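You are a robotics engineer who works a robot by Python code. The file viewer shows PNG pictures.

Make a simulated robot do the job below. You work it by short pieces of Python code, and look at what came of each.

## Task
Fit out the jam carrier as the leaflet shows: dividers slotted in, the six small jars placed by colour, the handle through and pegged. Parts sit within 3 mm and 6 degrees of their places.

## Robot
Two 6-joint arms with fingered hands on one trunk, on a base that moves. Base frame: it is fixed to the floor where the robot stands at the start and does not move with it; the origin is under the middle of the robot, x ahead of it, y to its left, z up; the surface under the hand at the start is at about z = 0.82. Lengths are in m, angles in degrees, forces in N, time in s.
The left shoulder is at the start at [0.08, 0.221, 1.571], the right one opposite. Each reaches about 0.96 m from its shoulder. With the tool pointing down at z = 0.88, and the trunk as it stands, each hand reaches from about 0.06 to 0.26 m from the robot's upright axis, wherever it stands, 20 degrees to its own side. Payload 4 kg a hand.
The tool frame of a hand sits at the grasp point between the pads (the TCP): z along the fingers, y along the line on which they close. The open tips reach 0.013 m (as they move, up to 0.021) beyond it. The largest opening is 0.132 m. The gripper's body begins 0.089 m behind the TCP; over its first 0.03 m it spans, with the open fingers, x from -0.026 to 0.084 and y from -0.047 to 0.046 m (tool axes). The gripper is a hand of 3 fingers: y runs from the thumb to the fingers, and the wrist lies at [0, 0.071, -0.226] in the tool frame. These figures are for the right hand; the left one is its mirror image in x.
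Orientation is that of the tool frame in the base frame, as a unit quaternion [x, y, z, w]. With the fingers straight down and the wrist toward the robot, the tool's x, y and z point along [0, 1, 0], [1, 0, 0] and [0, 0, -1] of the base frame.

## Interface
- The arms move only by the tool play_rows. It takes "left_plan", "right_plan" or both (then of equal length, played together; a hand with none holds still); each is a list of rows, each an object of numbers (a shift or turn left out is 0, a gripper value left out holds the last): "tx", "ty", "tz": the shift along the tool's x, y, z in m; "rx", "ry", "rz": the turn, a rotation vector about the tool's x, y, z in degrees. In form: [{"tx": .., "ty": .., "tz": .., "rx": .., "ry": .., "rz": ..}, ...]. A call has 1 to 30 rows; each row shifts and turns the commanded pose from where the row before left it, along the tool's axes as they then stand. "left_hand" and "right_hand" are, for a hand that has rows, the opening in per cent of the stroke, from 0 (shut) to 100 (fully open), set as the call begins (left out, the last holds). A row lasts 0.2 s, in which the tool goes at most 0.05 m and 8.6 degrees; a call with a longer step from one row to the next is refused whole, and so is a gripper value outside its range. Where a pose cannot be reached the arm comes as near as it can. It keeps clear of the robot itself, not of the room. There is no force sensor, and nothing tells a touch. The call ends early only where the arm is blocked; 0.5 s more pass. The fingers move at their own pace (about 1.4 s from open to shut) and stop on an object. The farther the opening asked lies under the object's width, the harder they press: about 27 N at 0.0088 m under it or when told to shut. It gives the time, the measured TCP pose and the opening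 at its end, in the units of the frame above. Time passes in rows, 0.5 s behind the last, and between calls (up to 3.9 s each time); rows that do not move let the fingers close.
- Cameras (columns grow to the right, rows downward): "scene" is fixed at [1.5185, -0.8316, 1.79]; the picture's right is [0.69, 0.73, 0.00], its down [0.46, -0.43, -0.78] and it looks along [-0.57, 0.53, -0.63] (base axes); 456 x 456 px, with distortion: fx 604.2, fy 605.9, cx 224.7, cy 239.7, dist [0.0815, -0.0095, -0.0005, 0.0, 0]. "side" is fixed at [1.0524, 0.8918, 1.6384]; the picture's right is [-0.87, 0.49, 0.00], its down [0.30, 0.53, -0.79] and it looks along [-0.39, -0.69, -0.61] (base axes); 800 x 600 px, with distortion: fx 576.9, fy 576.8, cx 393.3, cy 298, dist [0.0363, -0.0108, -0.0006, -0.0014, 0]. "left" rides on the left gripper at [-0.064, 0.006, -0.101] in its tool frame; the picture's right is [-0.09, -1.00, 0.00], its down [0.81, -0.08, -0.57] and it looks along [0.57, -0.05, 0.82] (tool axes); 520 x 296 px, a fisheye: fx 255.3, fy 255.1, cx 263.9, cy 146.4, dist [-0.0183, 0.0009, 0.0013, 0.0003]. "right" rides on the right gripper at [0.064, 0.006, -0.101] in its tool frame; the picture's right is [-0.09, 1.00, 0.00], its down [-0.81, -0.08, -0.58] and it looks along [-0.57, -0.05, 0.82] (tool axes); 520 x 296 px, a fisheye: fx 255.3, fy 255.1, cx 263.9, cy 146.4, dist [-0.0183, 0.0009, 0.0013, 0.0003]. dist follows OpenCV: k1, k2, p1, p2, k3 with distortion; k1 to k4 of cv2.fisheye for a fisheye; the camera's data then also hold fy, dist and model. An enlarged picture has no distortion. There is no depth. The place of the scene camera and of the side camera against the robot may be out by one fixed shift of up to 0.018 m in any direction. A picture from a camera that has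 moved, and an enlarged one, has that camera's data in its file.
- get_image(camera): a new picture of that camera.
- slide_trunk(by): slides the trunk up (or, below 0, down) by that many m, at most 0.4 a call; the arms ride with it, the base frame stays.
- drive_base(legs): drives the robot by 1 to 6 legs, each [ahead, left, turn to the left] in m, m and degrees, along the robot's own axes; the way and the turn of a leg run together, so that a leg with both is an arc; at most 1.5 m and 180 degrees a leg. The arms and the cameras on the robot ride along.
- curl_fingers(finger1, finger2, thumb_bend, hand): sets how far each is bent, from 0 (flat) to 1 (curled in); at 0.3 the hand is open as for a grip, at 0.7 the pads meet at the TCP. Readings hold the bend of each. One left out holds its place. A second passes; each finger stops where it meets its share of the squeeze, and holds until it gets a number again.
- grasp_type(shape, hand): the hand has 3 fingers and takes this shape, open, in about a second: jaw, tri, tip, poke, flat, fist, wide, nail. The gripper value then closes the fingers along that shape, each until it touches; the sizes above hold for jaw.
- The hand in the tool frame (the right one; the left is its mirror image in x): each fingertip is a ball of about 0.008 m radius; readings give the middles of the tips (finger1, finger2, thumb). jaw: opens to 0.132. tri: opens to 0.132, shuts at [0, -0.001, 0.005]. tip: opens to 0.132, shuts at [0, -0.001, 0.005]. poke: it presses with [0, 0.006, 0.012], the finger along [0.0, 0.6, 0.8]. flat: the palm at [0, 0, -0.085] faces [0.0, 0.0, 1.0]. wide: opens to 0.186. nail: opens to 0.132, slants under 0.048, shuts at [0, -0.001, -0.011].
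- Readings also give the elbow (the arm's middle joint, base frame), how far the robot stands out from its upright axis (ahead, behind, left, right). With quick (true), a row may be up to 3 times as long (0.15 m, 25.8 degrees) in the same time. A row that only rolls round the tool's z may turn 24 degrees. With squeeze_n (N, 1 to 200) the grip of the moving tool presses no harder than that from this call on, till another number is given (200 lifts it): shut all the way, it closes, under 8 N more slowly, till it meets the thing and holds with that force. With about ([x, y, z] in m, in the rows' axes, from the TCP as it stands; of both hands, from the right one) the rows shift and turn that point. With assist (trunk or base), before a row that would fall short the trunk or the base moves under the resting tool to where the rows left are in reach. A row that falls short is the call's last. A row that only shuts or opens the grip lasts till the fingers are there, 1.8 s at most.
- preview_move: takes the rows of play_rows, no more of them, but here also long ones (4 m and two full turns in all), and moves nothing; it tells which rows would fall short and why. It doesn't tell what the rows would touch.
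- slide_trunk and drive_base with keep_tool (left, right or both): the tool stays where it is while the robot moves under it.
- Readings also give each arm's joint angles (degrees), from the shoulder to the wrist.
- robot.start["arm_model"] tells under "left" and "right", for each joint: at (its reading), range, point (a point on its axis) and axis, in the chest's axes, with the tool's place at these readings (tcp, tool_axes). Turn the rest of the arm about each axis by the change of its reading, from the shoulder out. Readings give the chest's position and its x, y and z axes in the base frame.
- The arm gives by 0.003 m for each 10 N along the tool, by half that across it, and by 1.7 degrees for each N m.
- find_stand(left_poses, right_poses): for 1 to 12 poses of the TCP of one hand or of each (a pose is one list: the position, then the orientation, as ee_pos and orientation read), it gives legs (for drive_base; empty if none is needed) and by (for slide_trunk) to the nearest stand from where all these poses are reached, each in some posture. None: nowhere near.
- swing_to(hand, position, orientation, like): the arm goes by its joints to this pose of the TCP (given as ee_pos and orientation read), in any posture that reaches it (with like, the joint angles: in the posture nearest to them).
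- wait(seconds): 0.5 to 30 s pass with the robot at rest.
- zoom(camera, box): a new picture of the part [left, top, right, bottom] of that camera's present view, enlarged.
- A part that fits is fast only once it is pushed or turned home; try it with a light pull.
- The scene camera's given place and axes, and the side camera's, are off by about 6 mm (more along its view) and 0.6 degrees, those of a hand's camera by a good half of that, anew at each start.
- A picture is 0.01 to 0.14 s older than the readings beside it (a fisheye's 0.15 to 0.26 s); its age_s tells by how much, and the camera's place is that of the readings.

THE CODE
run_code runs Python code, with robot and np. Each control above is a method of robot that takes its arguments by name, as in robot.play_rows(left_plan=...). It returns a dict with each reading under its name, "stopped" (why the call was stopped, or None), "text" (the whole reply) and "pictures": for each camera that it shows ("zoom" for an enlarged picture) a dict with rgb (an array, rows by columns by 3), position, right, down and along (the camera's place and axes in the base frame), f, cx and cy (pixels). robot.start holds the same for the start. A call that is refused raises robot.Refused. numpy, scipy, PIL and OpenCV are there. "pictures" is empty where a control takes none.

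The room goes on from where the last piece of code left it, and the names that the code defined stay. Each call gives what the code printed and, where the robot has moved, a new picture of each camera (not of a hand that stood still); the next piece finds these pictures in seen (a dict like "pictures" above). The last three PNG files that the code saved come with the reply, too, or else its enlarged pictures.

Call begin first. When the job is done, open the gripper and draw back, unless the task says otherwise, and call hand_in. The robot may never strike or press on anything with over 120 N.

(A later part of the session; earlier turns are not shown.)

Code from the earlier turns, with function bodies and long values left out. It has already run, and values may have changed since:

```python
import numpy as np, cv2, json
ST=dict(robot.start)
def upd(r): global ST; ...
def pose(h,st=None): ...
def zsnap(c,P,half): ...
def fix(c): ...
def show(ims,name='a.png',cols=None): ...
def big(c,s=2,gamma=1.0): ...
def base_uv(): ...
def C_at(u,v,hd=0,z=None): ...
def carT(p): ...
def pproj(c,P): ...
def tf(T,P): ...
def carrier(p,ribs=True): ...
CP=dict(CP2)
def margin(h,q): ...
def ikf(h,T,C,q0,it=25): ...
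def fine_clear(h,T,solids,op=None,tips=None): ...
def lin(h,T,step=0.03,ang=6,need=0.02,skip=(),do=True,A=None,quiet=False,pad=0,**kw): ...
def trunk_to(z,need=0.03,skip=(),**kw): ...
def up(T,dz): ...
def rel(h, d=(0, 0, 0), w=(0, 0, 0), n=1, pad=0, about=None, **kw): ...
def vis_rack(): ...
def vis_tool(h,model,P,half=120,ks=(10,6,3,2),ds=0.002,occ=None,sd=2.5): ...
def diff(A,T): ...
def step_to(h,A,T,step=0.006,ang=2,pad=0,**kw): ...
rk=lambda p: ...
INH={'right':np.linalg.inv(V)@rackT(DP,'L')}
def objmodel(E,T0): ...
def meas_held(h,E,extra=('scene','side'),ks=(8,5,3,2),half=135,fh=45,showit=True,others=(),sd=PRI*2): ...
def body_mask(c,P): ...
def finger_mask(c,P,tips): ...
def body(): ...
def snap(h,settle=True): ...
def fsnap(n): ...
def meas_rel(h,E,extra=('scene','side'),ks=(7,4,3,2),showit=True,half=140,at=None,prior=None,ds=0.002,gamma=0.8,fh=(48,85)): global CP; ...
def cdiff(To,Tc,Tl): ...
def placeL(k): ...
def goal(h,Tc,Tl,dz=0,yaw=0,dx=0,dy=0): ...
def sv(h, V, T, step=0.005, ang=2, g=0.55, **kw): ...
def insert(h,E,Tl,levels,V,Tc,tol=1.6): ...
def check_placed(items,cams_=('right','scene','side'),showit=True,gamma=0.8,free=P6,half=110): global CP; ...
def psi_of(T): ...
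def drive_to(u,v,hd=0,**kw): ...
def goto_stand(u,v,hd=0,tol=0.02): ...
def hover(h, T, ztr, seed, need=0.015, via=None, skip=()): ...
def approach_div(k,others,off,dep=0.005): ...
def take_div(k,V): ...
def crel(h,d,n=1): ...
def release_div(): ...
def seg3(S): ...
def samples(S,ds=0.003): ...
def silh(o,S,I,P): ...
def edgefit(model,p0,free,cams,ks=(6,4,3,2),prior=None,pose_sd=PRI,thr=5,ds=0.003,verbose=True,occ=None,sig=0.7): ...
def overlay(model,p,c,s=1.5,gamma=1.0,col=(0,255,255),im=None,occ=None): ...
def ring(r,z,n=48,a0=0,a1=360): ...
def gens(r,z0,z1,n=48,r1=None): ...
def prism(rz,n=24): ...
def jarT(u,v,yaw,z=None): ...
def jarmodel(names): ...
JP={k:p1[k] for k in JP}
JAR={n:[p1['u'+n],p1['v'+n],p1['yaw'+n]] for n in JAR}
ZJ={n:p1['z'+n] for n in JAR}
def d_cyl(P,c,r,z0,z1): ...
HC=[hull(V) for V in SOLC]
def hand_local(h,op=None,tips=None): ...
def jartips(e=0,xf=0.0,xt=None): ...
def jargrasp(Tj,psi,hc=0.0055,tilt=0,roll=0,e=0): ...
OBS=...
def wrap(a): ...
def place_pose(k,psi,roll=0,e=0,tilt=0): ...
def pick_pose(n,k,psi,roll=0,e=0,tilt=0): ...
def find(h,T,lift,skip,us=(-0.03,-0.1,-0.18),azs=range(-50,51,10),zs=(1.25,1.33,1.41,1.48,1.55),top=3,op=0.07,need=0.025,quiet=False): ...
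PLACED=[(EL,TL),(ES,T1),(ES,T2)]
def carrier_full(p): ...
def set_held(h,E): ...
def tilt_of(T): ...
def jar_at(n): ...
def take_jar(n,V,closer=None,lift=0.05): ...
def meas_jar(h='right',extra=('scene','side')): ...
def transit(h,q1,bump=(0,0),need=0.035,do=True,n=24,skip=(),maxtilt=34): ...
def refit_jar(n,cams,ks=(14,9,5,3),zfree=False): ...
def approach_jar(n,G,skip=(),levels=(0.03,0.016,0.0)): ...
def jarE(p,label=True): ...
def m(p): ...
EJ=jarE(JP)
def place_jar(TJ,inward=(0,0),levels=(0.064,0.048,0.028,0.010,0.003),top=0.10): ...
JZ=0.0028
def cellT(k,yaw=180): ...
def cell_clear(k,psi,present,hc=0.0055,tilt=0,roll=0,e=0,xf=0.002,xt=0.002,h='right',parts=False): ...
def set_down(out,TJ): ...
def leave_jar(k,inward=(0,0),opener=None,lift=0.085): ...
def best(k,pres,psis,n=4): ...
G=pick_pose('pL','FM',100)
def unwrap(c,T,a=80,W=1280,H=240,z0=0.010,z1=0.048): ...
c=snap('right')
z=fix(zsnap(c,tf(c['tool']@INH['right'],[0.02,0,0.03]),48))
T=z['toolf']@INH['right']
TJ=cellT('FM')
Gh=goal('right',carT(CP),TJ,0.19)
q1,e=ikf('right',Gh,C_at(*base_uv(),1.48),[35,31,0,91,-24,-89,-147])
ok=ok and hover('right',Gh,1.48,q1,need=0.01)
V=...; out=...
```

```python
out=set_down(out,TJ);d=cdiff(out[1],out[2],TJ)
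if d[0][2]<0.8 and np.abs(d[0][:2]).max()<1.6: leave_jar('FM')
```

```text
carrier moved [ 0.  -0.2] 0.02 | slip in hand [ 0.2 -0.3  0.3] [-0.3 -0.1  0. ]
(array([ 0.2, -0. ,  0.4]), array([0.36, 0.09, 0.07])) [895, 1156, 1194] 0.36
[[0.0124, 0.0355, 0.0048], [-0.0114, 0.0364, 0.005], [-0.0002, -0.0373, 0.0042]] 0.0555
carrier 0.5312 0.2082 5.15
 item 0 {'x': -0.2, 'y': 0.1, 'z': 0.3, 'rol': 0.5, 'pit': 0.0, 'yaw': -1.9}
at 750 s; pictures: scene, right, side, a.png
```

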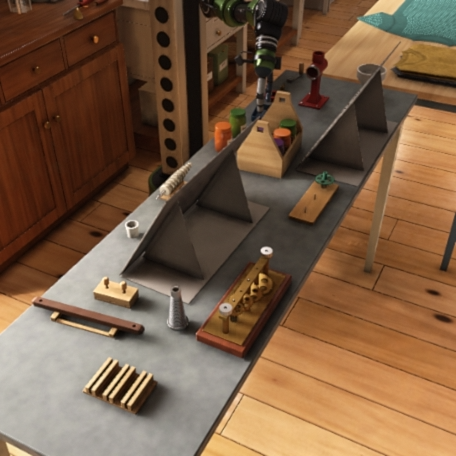

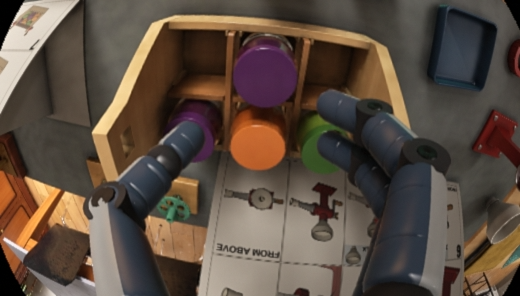

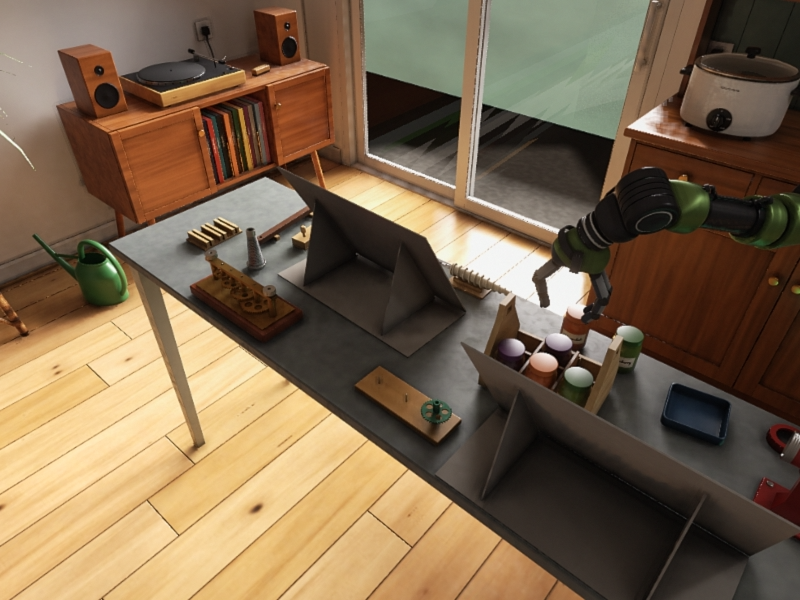

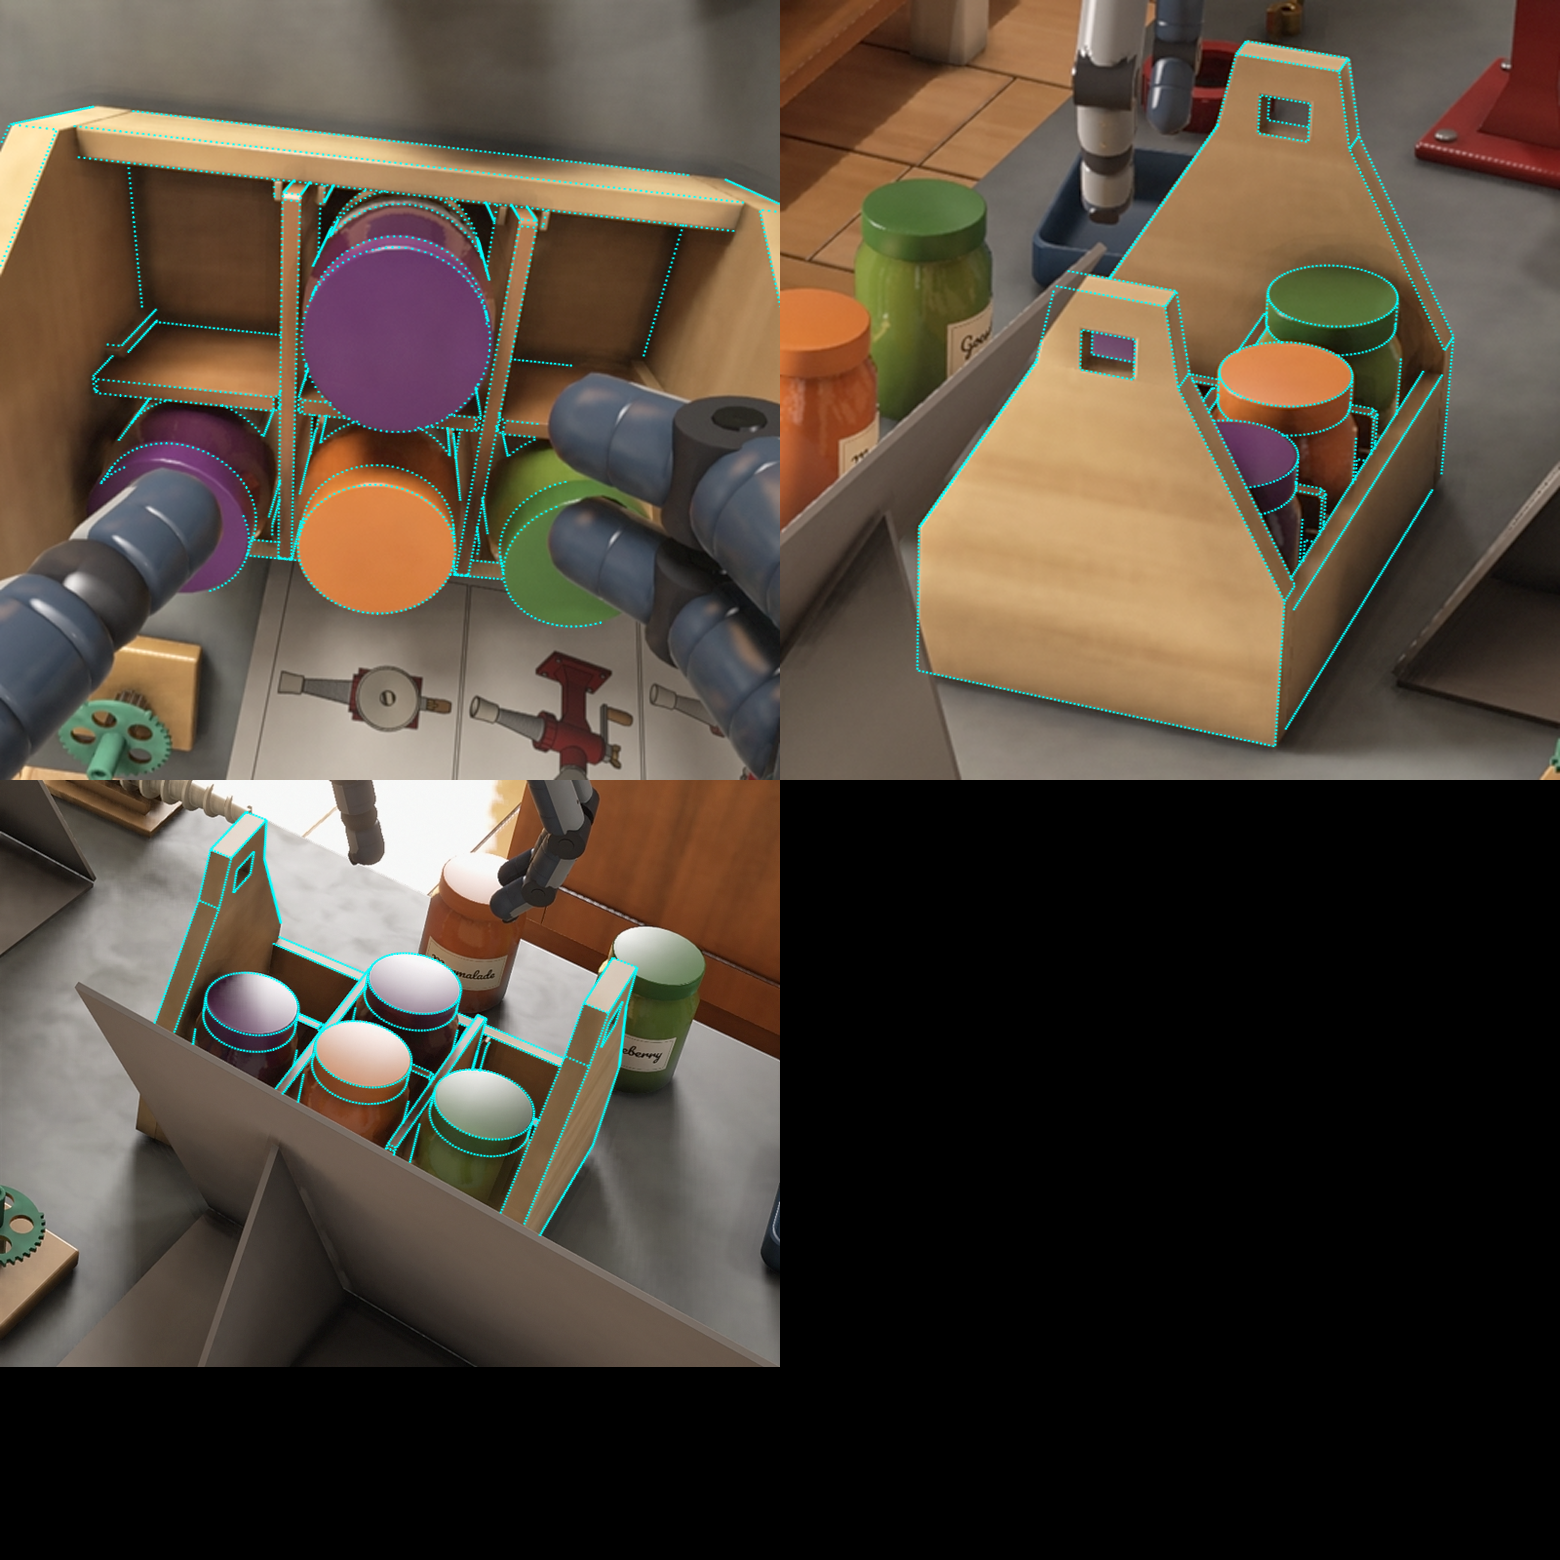

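```python
ok=trunk_to(1.585,need=0.0,skip=('carrier',))
def corner_clear(k,psi,roll,e,tilt=0,hc=0.0055,xf=0.004,xt=0.0,detail=False):
    T=jargrasp(cellT(k),psi,hc,tilt,roll,e);Lp,Lr,nf=hand_local('right',tips=jartips(e,xf,xt));P=tf(T,Lp)
    dw=np.min([(P@E[:,:3].T+E[:,3]).max(1)-Lr for E in HC],0)
    dj=np.min([np.minimum(d_cyl(P,N[:2,3],0.024,0,0.087+JZ),d_cyl(P,N[:2,3],0.027,0,0.068+JZ))-Lr for E,N in PLACED if E is EJ],0)
    if detail: return round(dw.min()*1e3,1),np.round(Lp[dw.argmin()],3),round(dj.min()*1e3,1),np.round(Lp[dj.argmin()],3)
    return min(dw.min(),dj.min())
for k,s in (('FL',1),('FR',-1)):
    R=[]
    for dp in range(20,37,2):
        for roll in (4,6,8,10,12):
            for e in (-0.022,-0.018,-0.014):
                for tilt in (0,4):
                    R.append((round(corner_clear(k,180+s*dp,-s*roll,e,tilt)*1e3,1),180+s*dp,-s*roll,e,tilt))
    R.sort(reverse=True)
    for r in R[:4]+[r for r in R if r[4]==0][:4]: print(k,r,corner_clear(k,*r[1:],detail=True))
```

```text
trunk 1.5848 clear 0.110
FL (np.float64(3.7), 210, -6, -0.022, 4) (np.float64(3.7), array([ 0.   , -0.055,  0.004]), np.float64(4.4), array([ 0.   , -0.056, -0.   ]))
FL (np.float64(3.7), 210, -8, -0.018, 4) (np.float64(3.7), array([ 0.   , -0.051,  0.004]), np.float64(4.1), array([ 0.   , -0.052, -0.   ]))
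FL (np.float64(3.7), 210, -8, -0.022, 4) (np.float64(3.7), array([ 0.   , -0.055,  0.004]), np.float64(4.2), array([ 0.   , -0.056, -0.   ]))
FL (np.float64(3.7), 210, -10, -0.018, 4) (np.float64(3.7), array([ 0.   , -0.051,  0.004]), np.float64(3.9), array([ 0.   , -0.053, -0.004]))
FL (np.float64(3.4), 210, -8, -0.022, 0) (np.float64(3.6), array([ 0.   , -0.055,  0.004]), np.float64(3.4), array([ 0.   , -0.056, -0.004]))
FL (np.float64(3.1), 210, -10, -0.022, 0) (np.float64(3.7), array([ 0.   , -0.055,  0.004]), np.float64(3.1), array([ 0.   , -0.056, -0.004]))
FL (np.float64(3.0), 210, -6, -0.022, 0) (np.float64(3.0), array([ 0.   , -0.062, -0.05 ]), np.float64(3.6), array([ 0.   , -0.056, -0.004]))
FL (np.float64(2.9), 210, -8, -0.018, 0) (np.float64(2.9), array([ 0.   , -0.061, -0.049]), np.float64(3.1), array([ 0.   , -0.053, -0.004]))
FR (np.float64(4.7), 152, 12, -0.022, 4) (np.float64(4.7), array([ 0.   , -0.055,  0.004]), np.float64(4.8), array([ 0.   , -0.056, -0.004]))
FR (np.float64(4.7), 152, 10, -0.018, 4) (np.float64(4.7), array([ 0.   , -0.051,  0.004]), np.float64(4.7), array([ 0.   , -0.053, -0.004]))
FR (np.float64(4.7), 152, 10, -0.022, 4) (np.float64(4.7), array([ 0.   , -0.055,  0.004]), np.float64(5.0), array([ 0.   , -0.056, -0.   ]))
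FR (np.float64(4.7), 152, 8, -0.018, 4) (np.float64(4.7), array([ 0.   , -0.051,  0.004]), np.float64(4.9), array([ 0.   , -0.053, -0.004]))
FR (np.float64(4.4), 152, 6, -0.022, 0) (np.float64(4.4), array([ 0.   , -0.062, -0.05 ]), np.float64(4.4), array([ 0.   , -0.056, -0.004]))
FR (np.float64(4.2), 152, 8, -0.022, 0) (np.float64(4.6), array([ 0.   , -0.055,  0.004]), np.float64(4.2), array([ 0.   , -0.056, -0.004]))
FR (np.float64(3.9), 152, 10, -0.022, 0) (np.float64(4.7), array([ 0.   , -0.055,  0.004]), np.float64(3.9), array([ 0.   , -0.056, -0.004]))
FR (np.float64(3.9), 152, 8, -0.018, 0) (np.float64(4.3), array([ 0.   , -0.061, -0.049]), np.float64(3.9), array([ 0.   , -0.053, -0.004]))
at 752 s; pictures: scene, right, left, side
```

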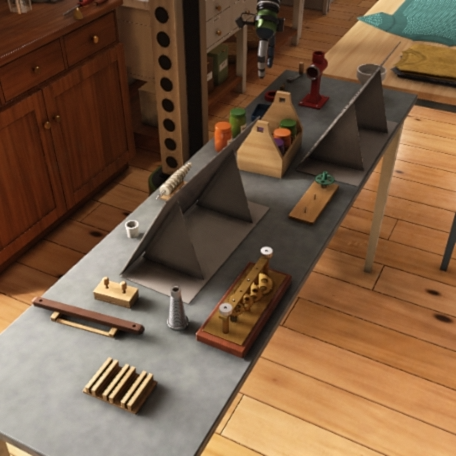

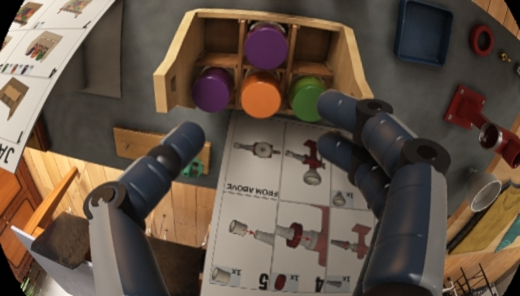

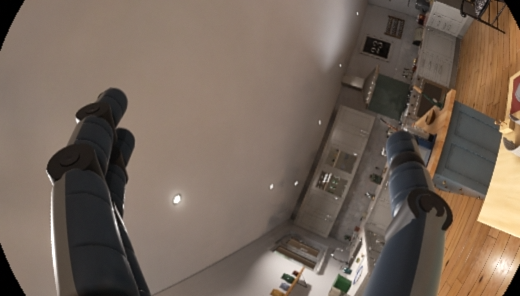

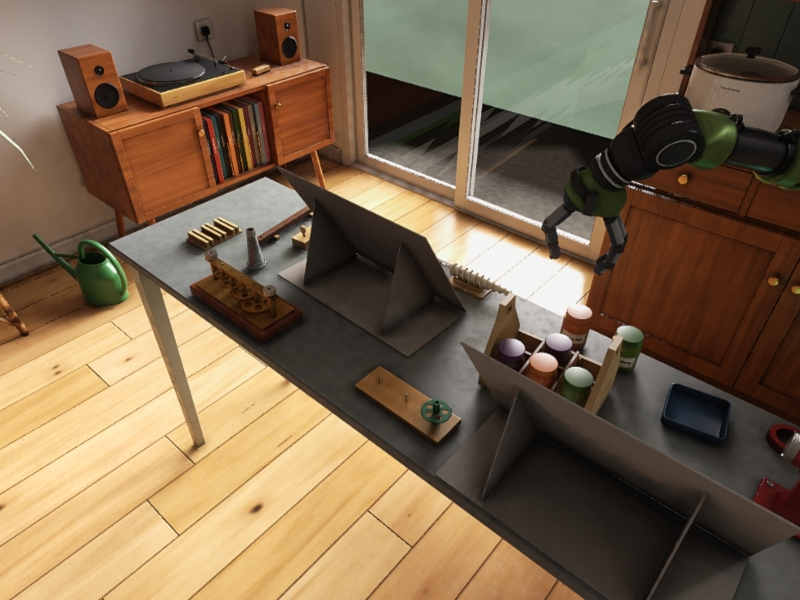

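```python
GP={'FL':dict(psi=210,roll=-8,e=-0.021,tilt=2),'FR':dict(psi=152,roll=8,e=-0.021,tilt=2)}
for k in GP: print(k,corner_clear(k,detail=True,**GP[k]))
def near_solids(skipjar):
    so=list(carrier(CP,False)[1])
    for n in ('oL','gL'):
        if n in OBS and n!=skipjar: so+=[tf(jarT(*JAR[n],ZJ[n]),V) for V in EJ[1]]
    return so
G=pick_pose('oL','FL',**GP['FL']);print(psi_of(G),fine_clear('right',G,near_solids('oL'),tips=jartips(-0.021,0.012,0.010)))
find('right',G,0.12,('oL','carrier','gL'),zs=(1.41,1.48,1.55),top=4,need=0.012)
print('place');find('right',place_pose('FL',**GP['FL']),0.19,('carrier','table','oL','gL'),zs=(1.41,1.48),top=4)
for f,t in ((0.62,0.36),(0.68,0.41),(0.70,0.42),(0.73,0.44),(0.77,0.47),(0.62,0.36)):
    upd(robot.curl_fingers(finger1=f,finger2=f,thumb_bend=t,hand='right'));print(f,t,ST['right_bend'],ST['right_fingertips'])
```

```text
FL (np.float64(3.7), array([ 0.   , -0.054,  0.004]), np.float64(3.8), array([ 0.   , -0.055, -0.004]))
FR (np.float64(4.7), array([ 0.   , -0.054,  0.004]), np.float64(4.6), array([ 0.   , -0.055, -0.004]))
48.68101753646038 (0.0203, 13, [0.012, 0.044, -0.03])
   m22 -0.03 0.84 1.55 [ 41  20   0  61 -43 -77 -79] [ 41  19   0  83 -42 -93 -93] 0.061 table
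   m16 -0.1 0.77 1.55 [ 31  24   0  54 -43 -83 -70] [ 31  22   0  79 -43 -99 -84] 0.061 table
   m14 -0.03 0.84 1.48 [ 41  18   0  75 -42 -87 -87] [  41   21    0   92  -43 -101 -100] 0.061 table
   m13 -0.18 0.71 1.55 [ 21  36   0  34 -42 -83 -57] [  21   30    0   66  -43 -102  -74] 0.061 table
place
   m22 -0.18 0.48 1.48 [  7  25   0  67  35 -67 133] [  7  31   0  90  32 -91 150] 0.115 tray
   m21 -0.18 0.58 1.48 [ 18  30   0  60  39 -71 123] [ 18  34   0  84  37 -94 141] 0.115 tray
   m19 -0.18 0.69 1.48 [ 28  40   0  42  43 -72 110] [ 28  41   0  73  40 -96 131] 0.115 tray
   m18 -0.1 0.48 1.48 [  9  12   0  86  34 -72 136] [  9  20   0 108  33 -97 152] 0.115 tray
0.62 0.36 [0.62, 0.62, 0.36] [[0.0117, 0.0221, 0.0051], [-0.0118, 0.021, 0.005], [0.0, -0.0647, 0.0039]]
0.68 0.41 [0.68, 0.68, 0.4] [[0.0117, 0.0112, 0.0055], [-0.012, 0.0124, 0.0047], [0.0001, -0.0565, 0.004]]
0.7 0.42 [0.7, 0.7, 0.42] [[0.0121, 0.0082, 0.0052], [-0.012, 0.0083, 0.0048], [-0.0001, -0.0564, 0.0042]]
0.73 0.44 [0.73, 0.73, 0.44] [[0.0119, 0.0011, 0.0006], [-0.0122, 0.0027, 0.0027], [-0.0002, -0.0521, 0.0036]]
0.77 0.47 [0.77, 0.77, 0.47] [[0.0118, -0.0042, -0.004], [-0.012, -0.0038, -0.0045], [0.0001, -0.0482, 0.0038]]
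0.62 0.36 [0.62, 0.62, 0.36] [[0.0116, 0.0214, 0.0045], [-0.012, 0.0215, 0.0057], [-0.0007, -0.0651, 0.0035]]
at 757 s; pictures: scene, right, side
```

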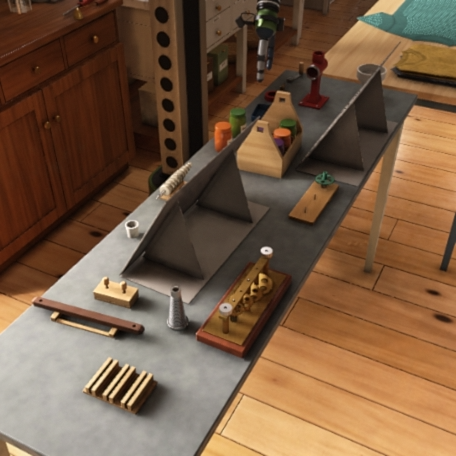

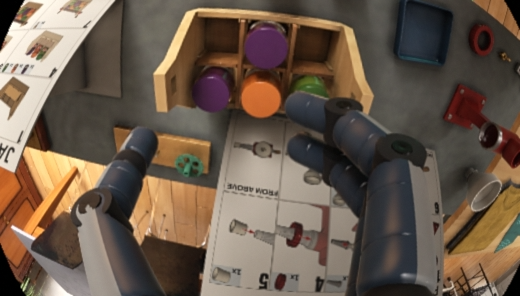

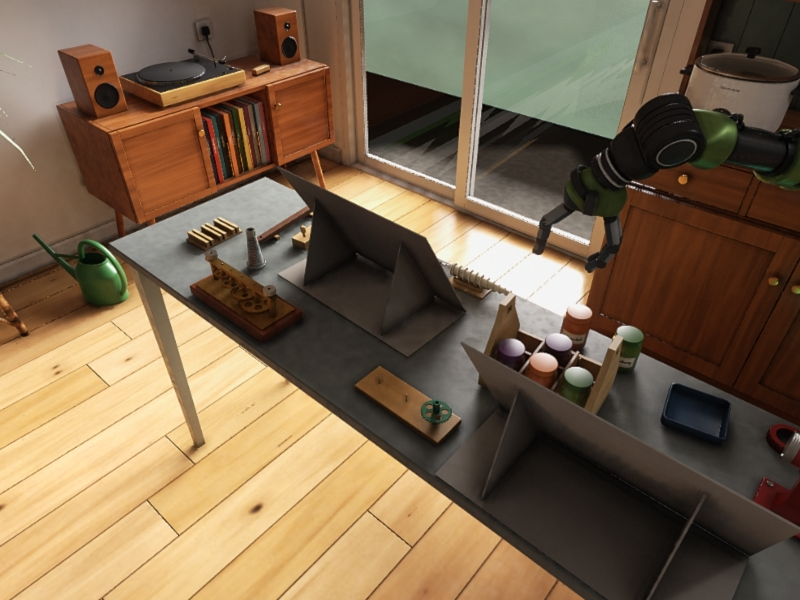

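```python
GP={'FL':dict(psi=210,roll=-9,e=-0.017,tilt=2),'FR':dict(psi=152,roll=9,e=-0.017,tilt=2)}
for k in GP: print(k,corner_clear(k,detail=True,**GP[k]),corner_clear(k,detail=True,xf=-0.0025,xt=-0.003,**GP[k]))
def curl(f,t):
    upd(robot.curl_fingers(finger1=f,finger2=f,thumb_bend=t,hand='right'));print('curl',f,t,ST['right_bend'],ST['right_fingertips'])
curl(0.60,0.38)
G=pick_pose('oL','FL',**GP['FL'])
q,e=ikf('right',up(G,0.12),C_at(*base_uv(),1.55),[41,19,0,83,-42,-93,-93]);print(np.round(q),e,margin('right',q))
ok=lin('right',up(G,0.19),need=0.03,step=0.03) and trunk_to(1.55) and lin('right',up(G,0.12),need=0.01)
if ok:
    P=tf(jarT(*JAR['oL'],ZJ['oL']),[0,0,0.045])
    cams=[fix(zsnap(snap('right'),P,90)),fix(zsnap(fsnap('scene'),P,30)),fix(zsnap(fsnap('side'),P,50))]
    show(refit_jar('oL',cams),cols=3)
```

```text
FL (np.float64(3.7), array([ 0.   , -0.05 ,  0.004]), np.float64(3.4), array([ 0.   , -0.052, -0.004])) (np.float64(4.3), array([ 0.   , -0.061, -0.049]), np.float64(4.8), array([ 0.   , -0.049, -0.004]))
FR (np.float64(4.7), array([ 0.   , -0.05 ,  0.004]), np.float64(4.1), array([ 0.   , -0.052, -0.004])) (np.float64(5.8), array([ 0.   , -0.061, -0.049]), np.float64(5.7), array([ 0.   , -0.049, -0.004]))
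curl 0.6 0.38 [0.6, 0.6, 0.37] [[0.0118, 0.0241, 0.0052], [-0.0126, 0.0243, 0.0044], [0.0001, -0.0617, 0.0036]]
[ 40.  17.   0.  85. -42. -93. -92.] 3.688071817426953e-07 22.299684854283555
lin rows 10 margin 18 clear 0.089 ('carrier', np.int64(7)) [ 41.  18.   0.  91. -42. -97. -97.]
  err mm/deg (array([-0.5, -0. , -0.1]), array([-0.02, -0.02,  0.03]))
trunk 1.5489 clear 0.061
lin rows 2 margin 20 clear 0.026 ('carrier', np.int64(28)) [ 41.  17.   0.  86. -42. -93. -93.]
  err mm/deg (array([ 1.9,  1.2, -2.3]), array([ 0.07, -0.08,  0.04]))
oL [ 0.3802  0.1891 19.196 ] moved mm [ 0.  -0.2] pts [167, 137, 172] 0.4
at 764 s; pictures: scene, right, left, side, a.png
```

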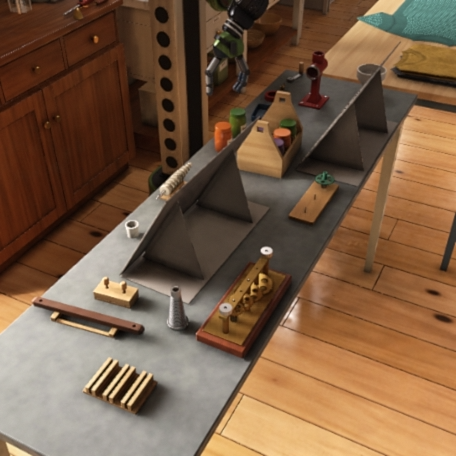

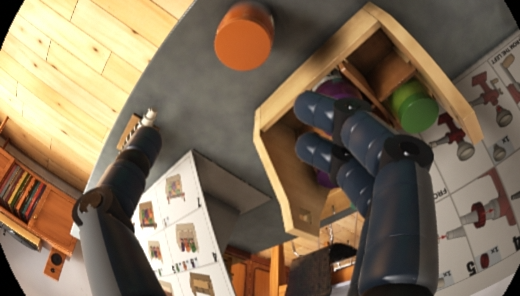

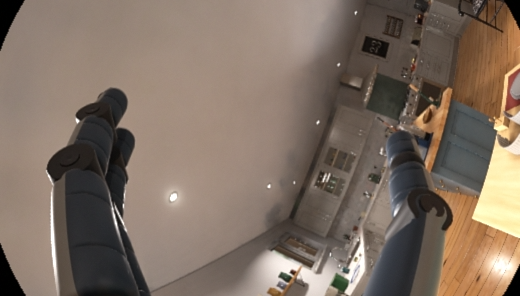

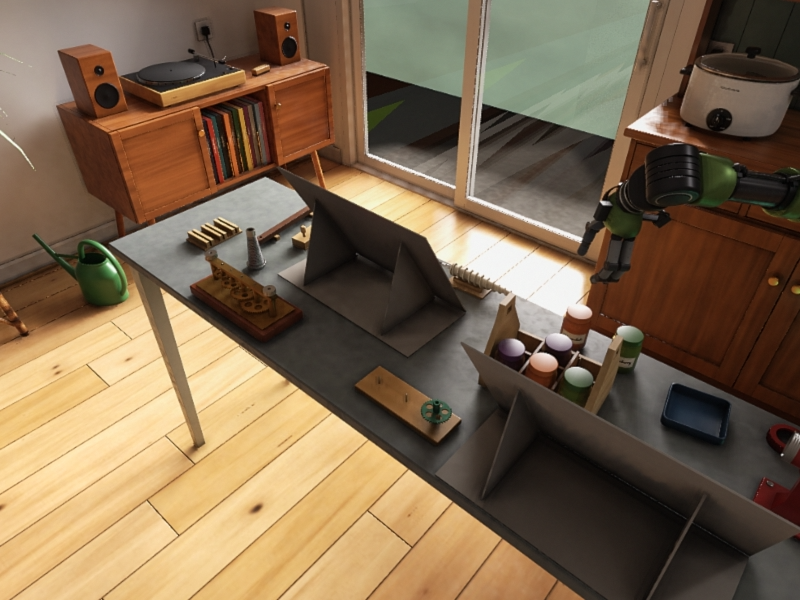

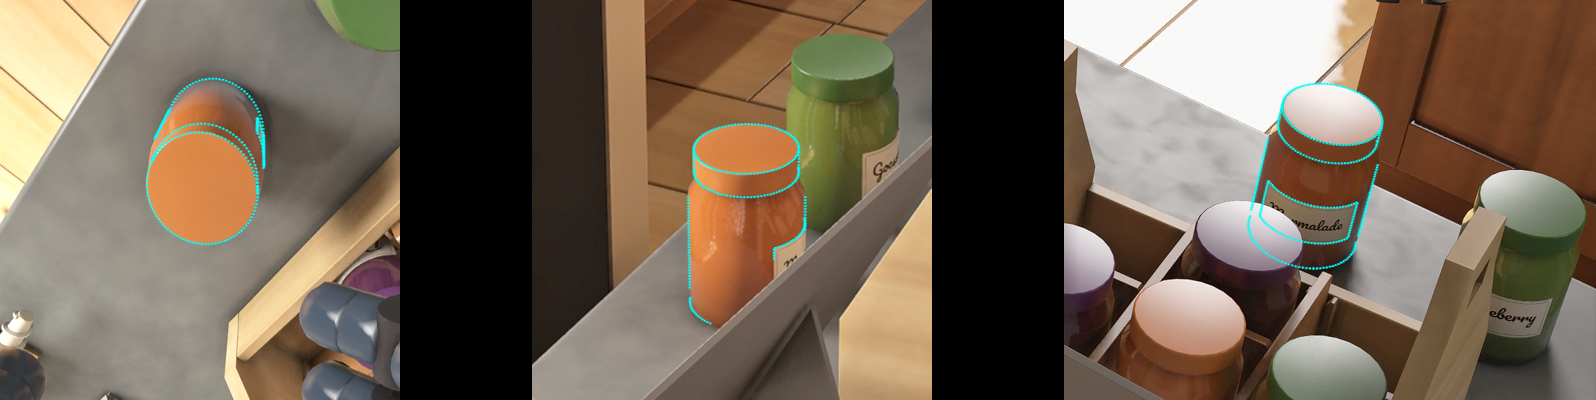

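```python
G=pick_pose('oL','FL',**GP['FL']);print(ST['right_fingertips'])
cl=min(fine_clear('right',up(G,dz),near_solids('oL'),tips=ST['right_fingertips']) for dz in (0,0.02,0.05,0.08));print(cl)
if cl[0]>0.012: V=approach_jar('oL',G,skip=('carrier','gL'))
```

```text
[[0.0118, 0.0241, 0.0052], [-0.0126, 0.0243, 0.0044], [0.0001, -0.0617, 0.0036]]
(0.0198, 13, [0.012, 0.046, -0.03])
(array([-0.9, -1.4, 52.3]), array([ 0.15,  0.06, -0.46])) [165] 0.48
(array([-0.5,  0.8, 30.1]), array([-0.22, -0.04,  0.06])) [165] 0.44
(array([-0.3,  1.6, 16.3]), array([-0.23, -0.08,  0.07])) [165] 0.43
(array([-0.4, -0.2, -0.6]), array([0.15, 0.18, 0.09])) [159] 0.48
at 771 s; pictures: scene, right, side, a.png
```

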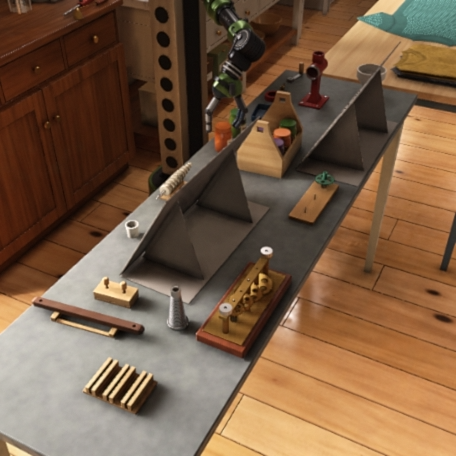

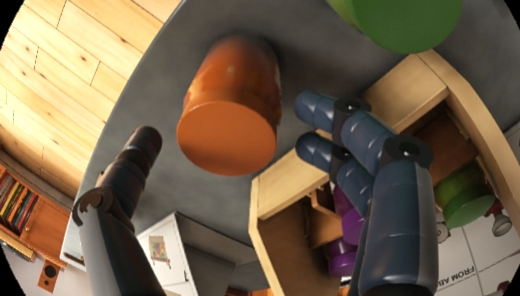

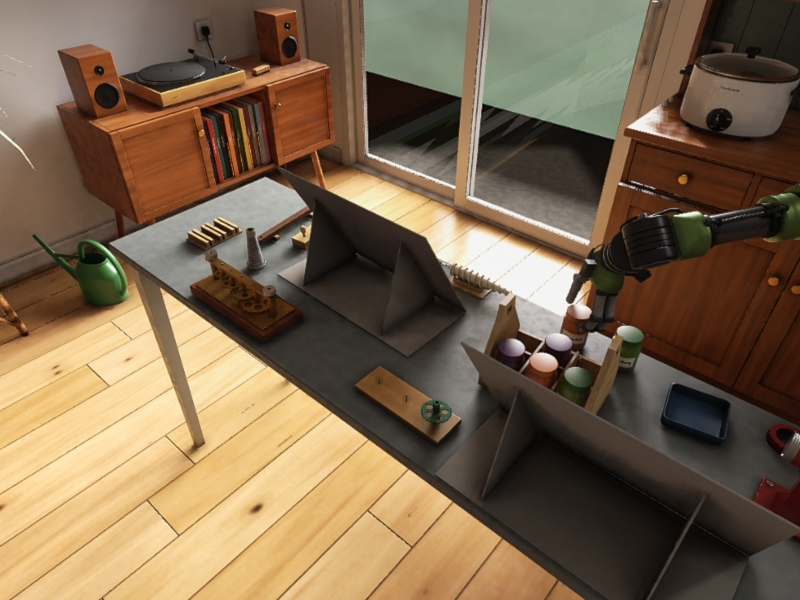

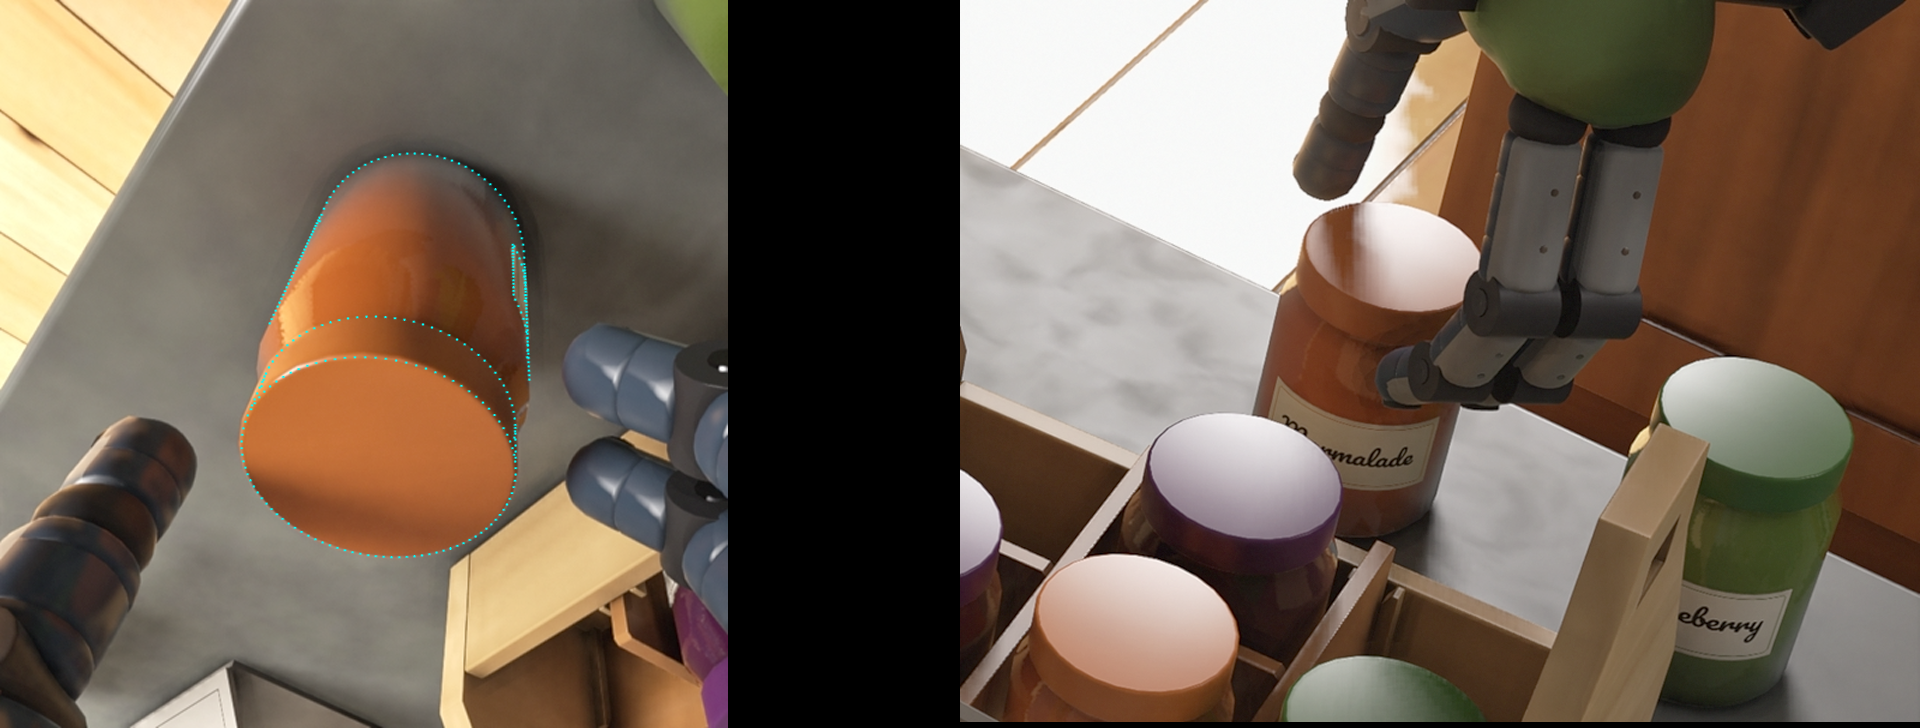

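```python
curl(0.66,0.44)
curl(0.72,0.51)
upd(robot.wait(seconds=1.0));print(ST['right_bend'],ST['right_fingertips'],ST['right_opening'])
m=jar_at('oL');V2,cz=vis_tool('right',m,tf(jarT(*JAR['oL'],ZJ['oL']),[0,0,0.06]),ks=(10,6,3,2),half=110);print(diff(V2,V),edgefit.npts,edgefit.med)
show([overlay(m,{},cz,1.4,0.8),big(zsnap(fsnap('scene'),G[:3,3],26),1.6,0.7)])
```

```text
curl 0.66 0.44 [0.66, 0.66, 0.43] [[0.0121, 0.0142, 0.005], [-0.0115, 0.0138, 0.0053], [-0.0003, -0.0522, 0.0039]]
curl 0.72 0.51 [0.69, 0.7, 0.47] [[0.0123, 0.0096, 0.005], [-0.0124, 0.0095, 0.0042], [0.0003, -0.0489, 0.0043]]
[0.69, 0.7, 0.47] [[0.0123, 0.0096, 0.005], [-0.0124, 0.0095, 0.0042], [0.0003, -0.0489, 0.0043]] 0.0442
(array([ 1.2,  1.3, -0.3]), array([ 0.23, -0.02,  0.01])) [119] 0.28238705393785174
at 774 s; pictures: scene, right, side, a.png
```

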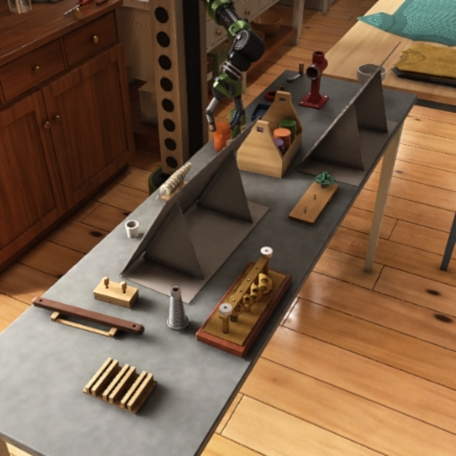

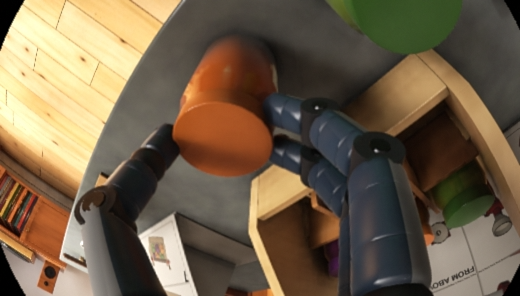

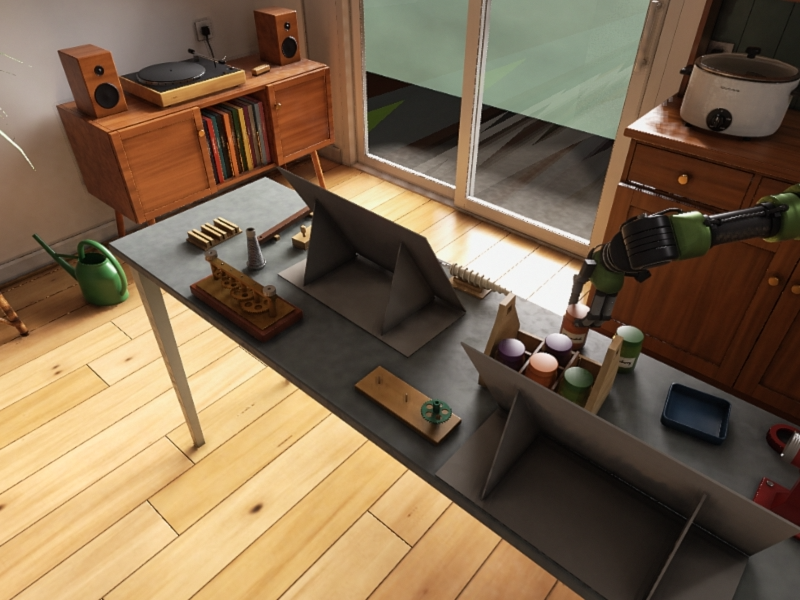

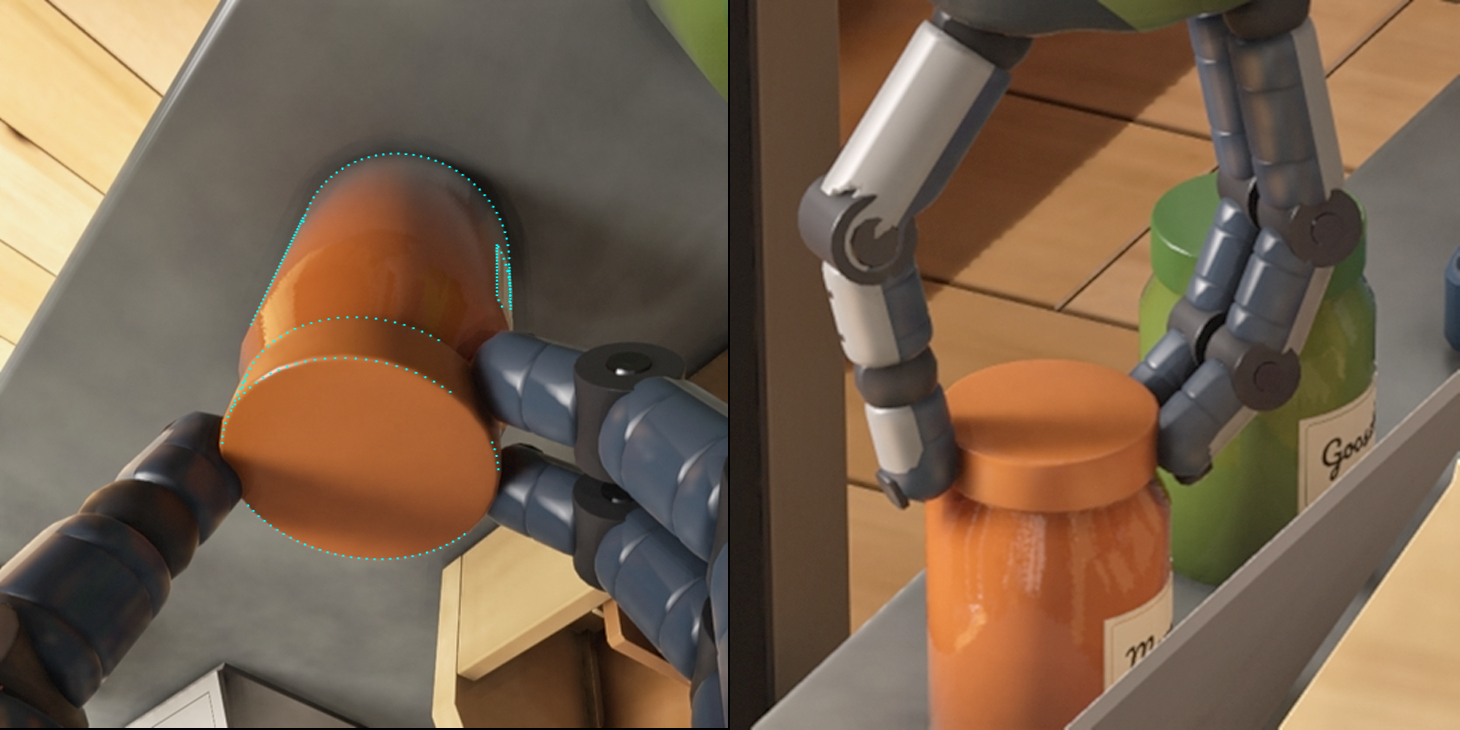

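```python
curl(0.725,0.55)
upd(robot.wait(seconds=0.6));print(ST['right_bend'],ST['right_fingertips'],ST['right_opening'])
V2,cz=vis_tool('right',m,tf(jarT(*JAR['oL'],ZJ['oL']),[0,0,0.06]),ks=(10,6,3,2),half=110);print(diff(V2,V),edgefit.npts,edgefit.med)
INH['right']=np.linalg.inv(V2)@jarT(*JAR['oL'],ZJ['oL']);OBS.pop('oL',None)
rel('right',(0,0,0.012),n=4);upd(robot.wait(seconds=1.0))
meas_jar();set_held('right',EJ);print(ST['right_fingertips'],ST['right_opening'])
```

```text
curl 0.725 0.55 [0.69, 0.69, 0.45] [[0.0124, 0.0095, 0.0045], [-0.0119, 0.0099, 0.0049], [0.0002, -0.0466, 0.0053]]
[0.69, 0.69, 0.45] [[0.0124, 0.0095, 0.0045], [-0.0132, 0.0097, 0.005], [0.0002, -0.0466, 0.0053]] 0.0437
(array([0.5, 0.7, 0.1]), array([0.  , 0.02, 0.06])) [121] 0.32026915385319216
pts [123, 119, 149] med px 0.31 {'x': (0.0006, 0.0008), 'y': (0.0002, 0.0008), 'z': (0.0, 0.0007), 'rol': (-0.1453, 0.1115), 'pit': (-0.7481, 0.1155), 'yaw': (-0.5991, 0.2805)}
lid centre in hand [ -0.8 -18.   -1.4] tilt 0.8
[[0.0124, 0.0095, 0.0045], [-0.0123, 0.0098, 0.0056], [0.0002, -0.0466, 0.0053]] 0.0437
at 779 s; pictures: scene, right, side, a.png
```

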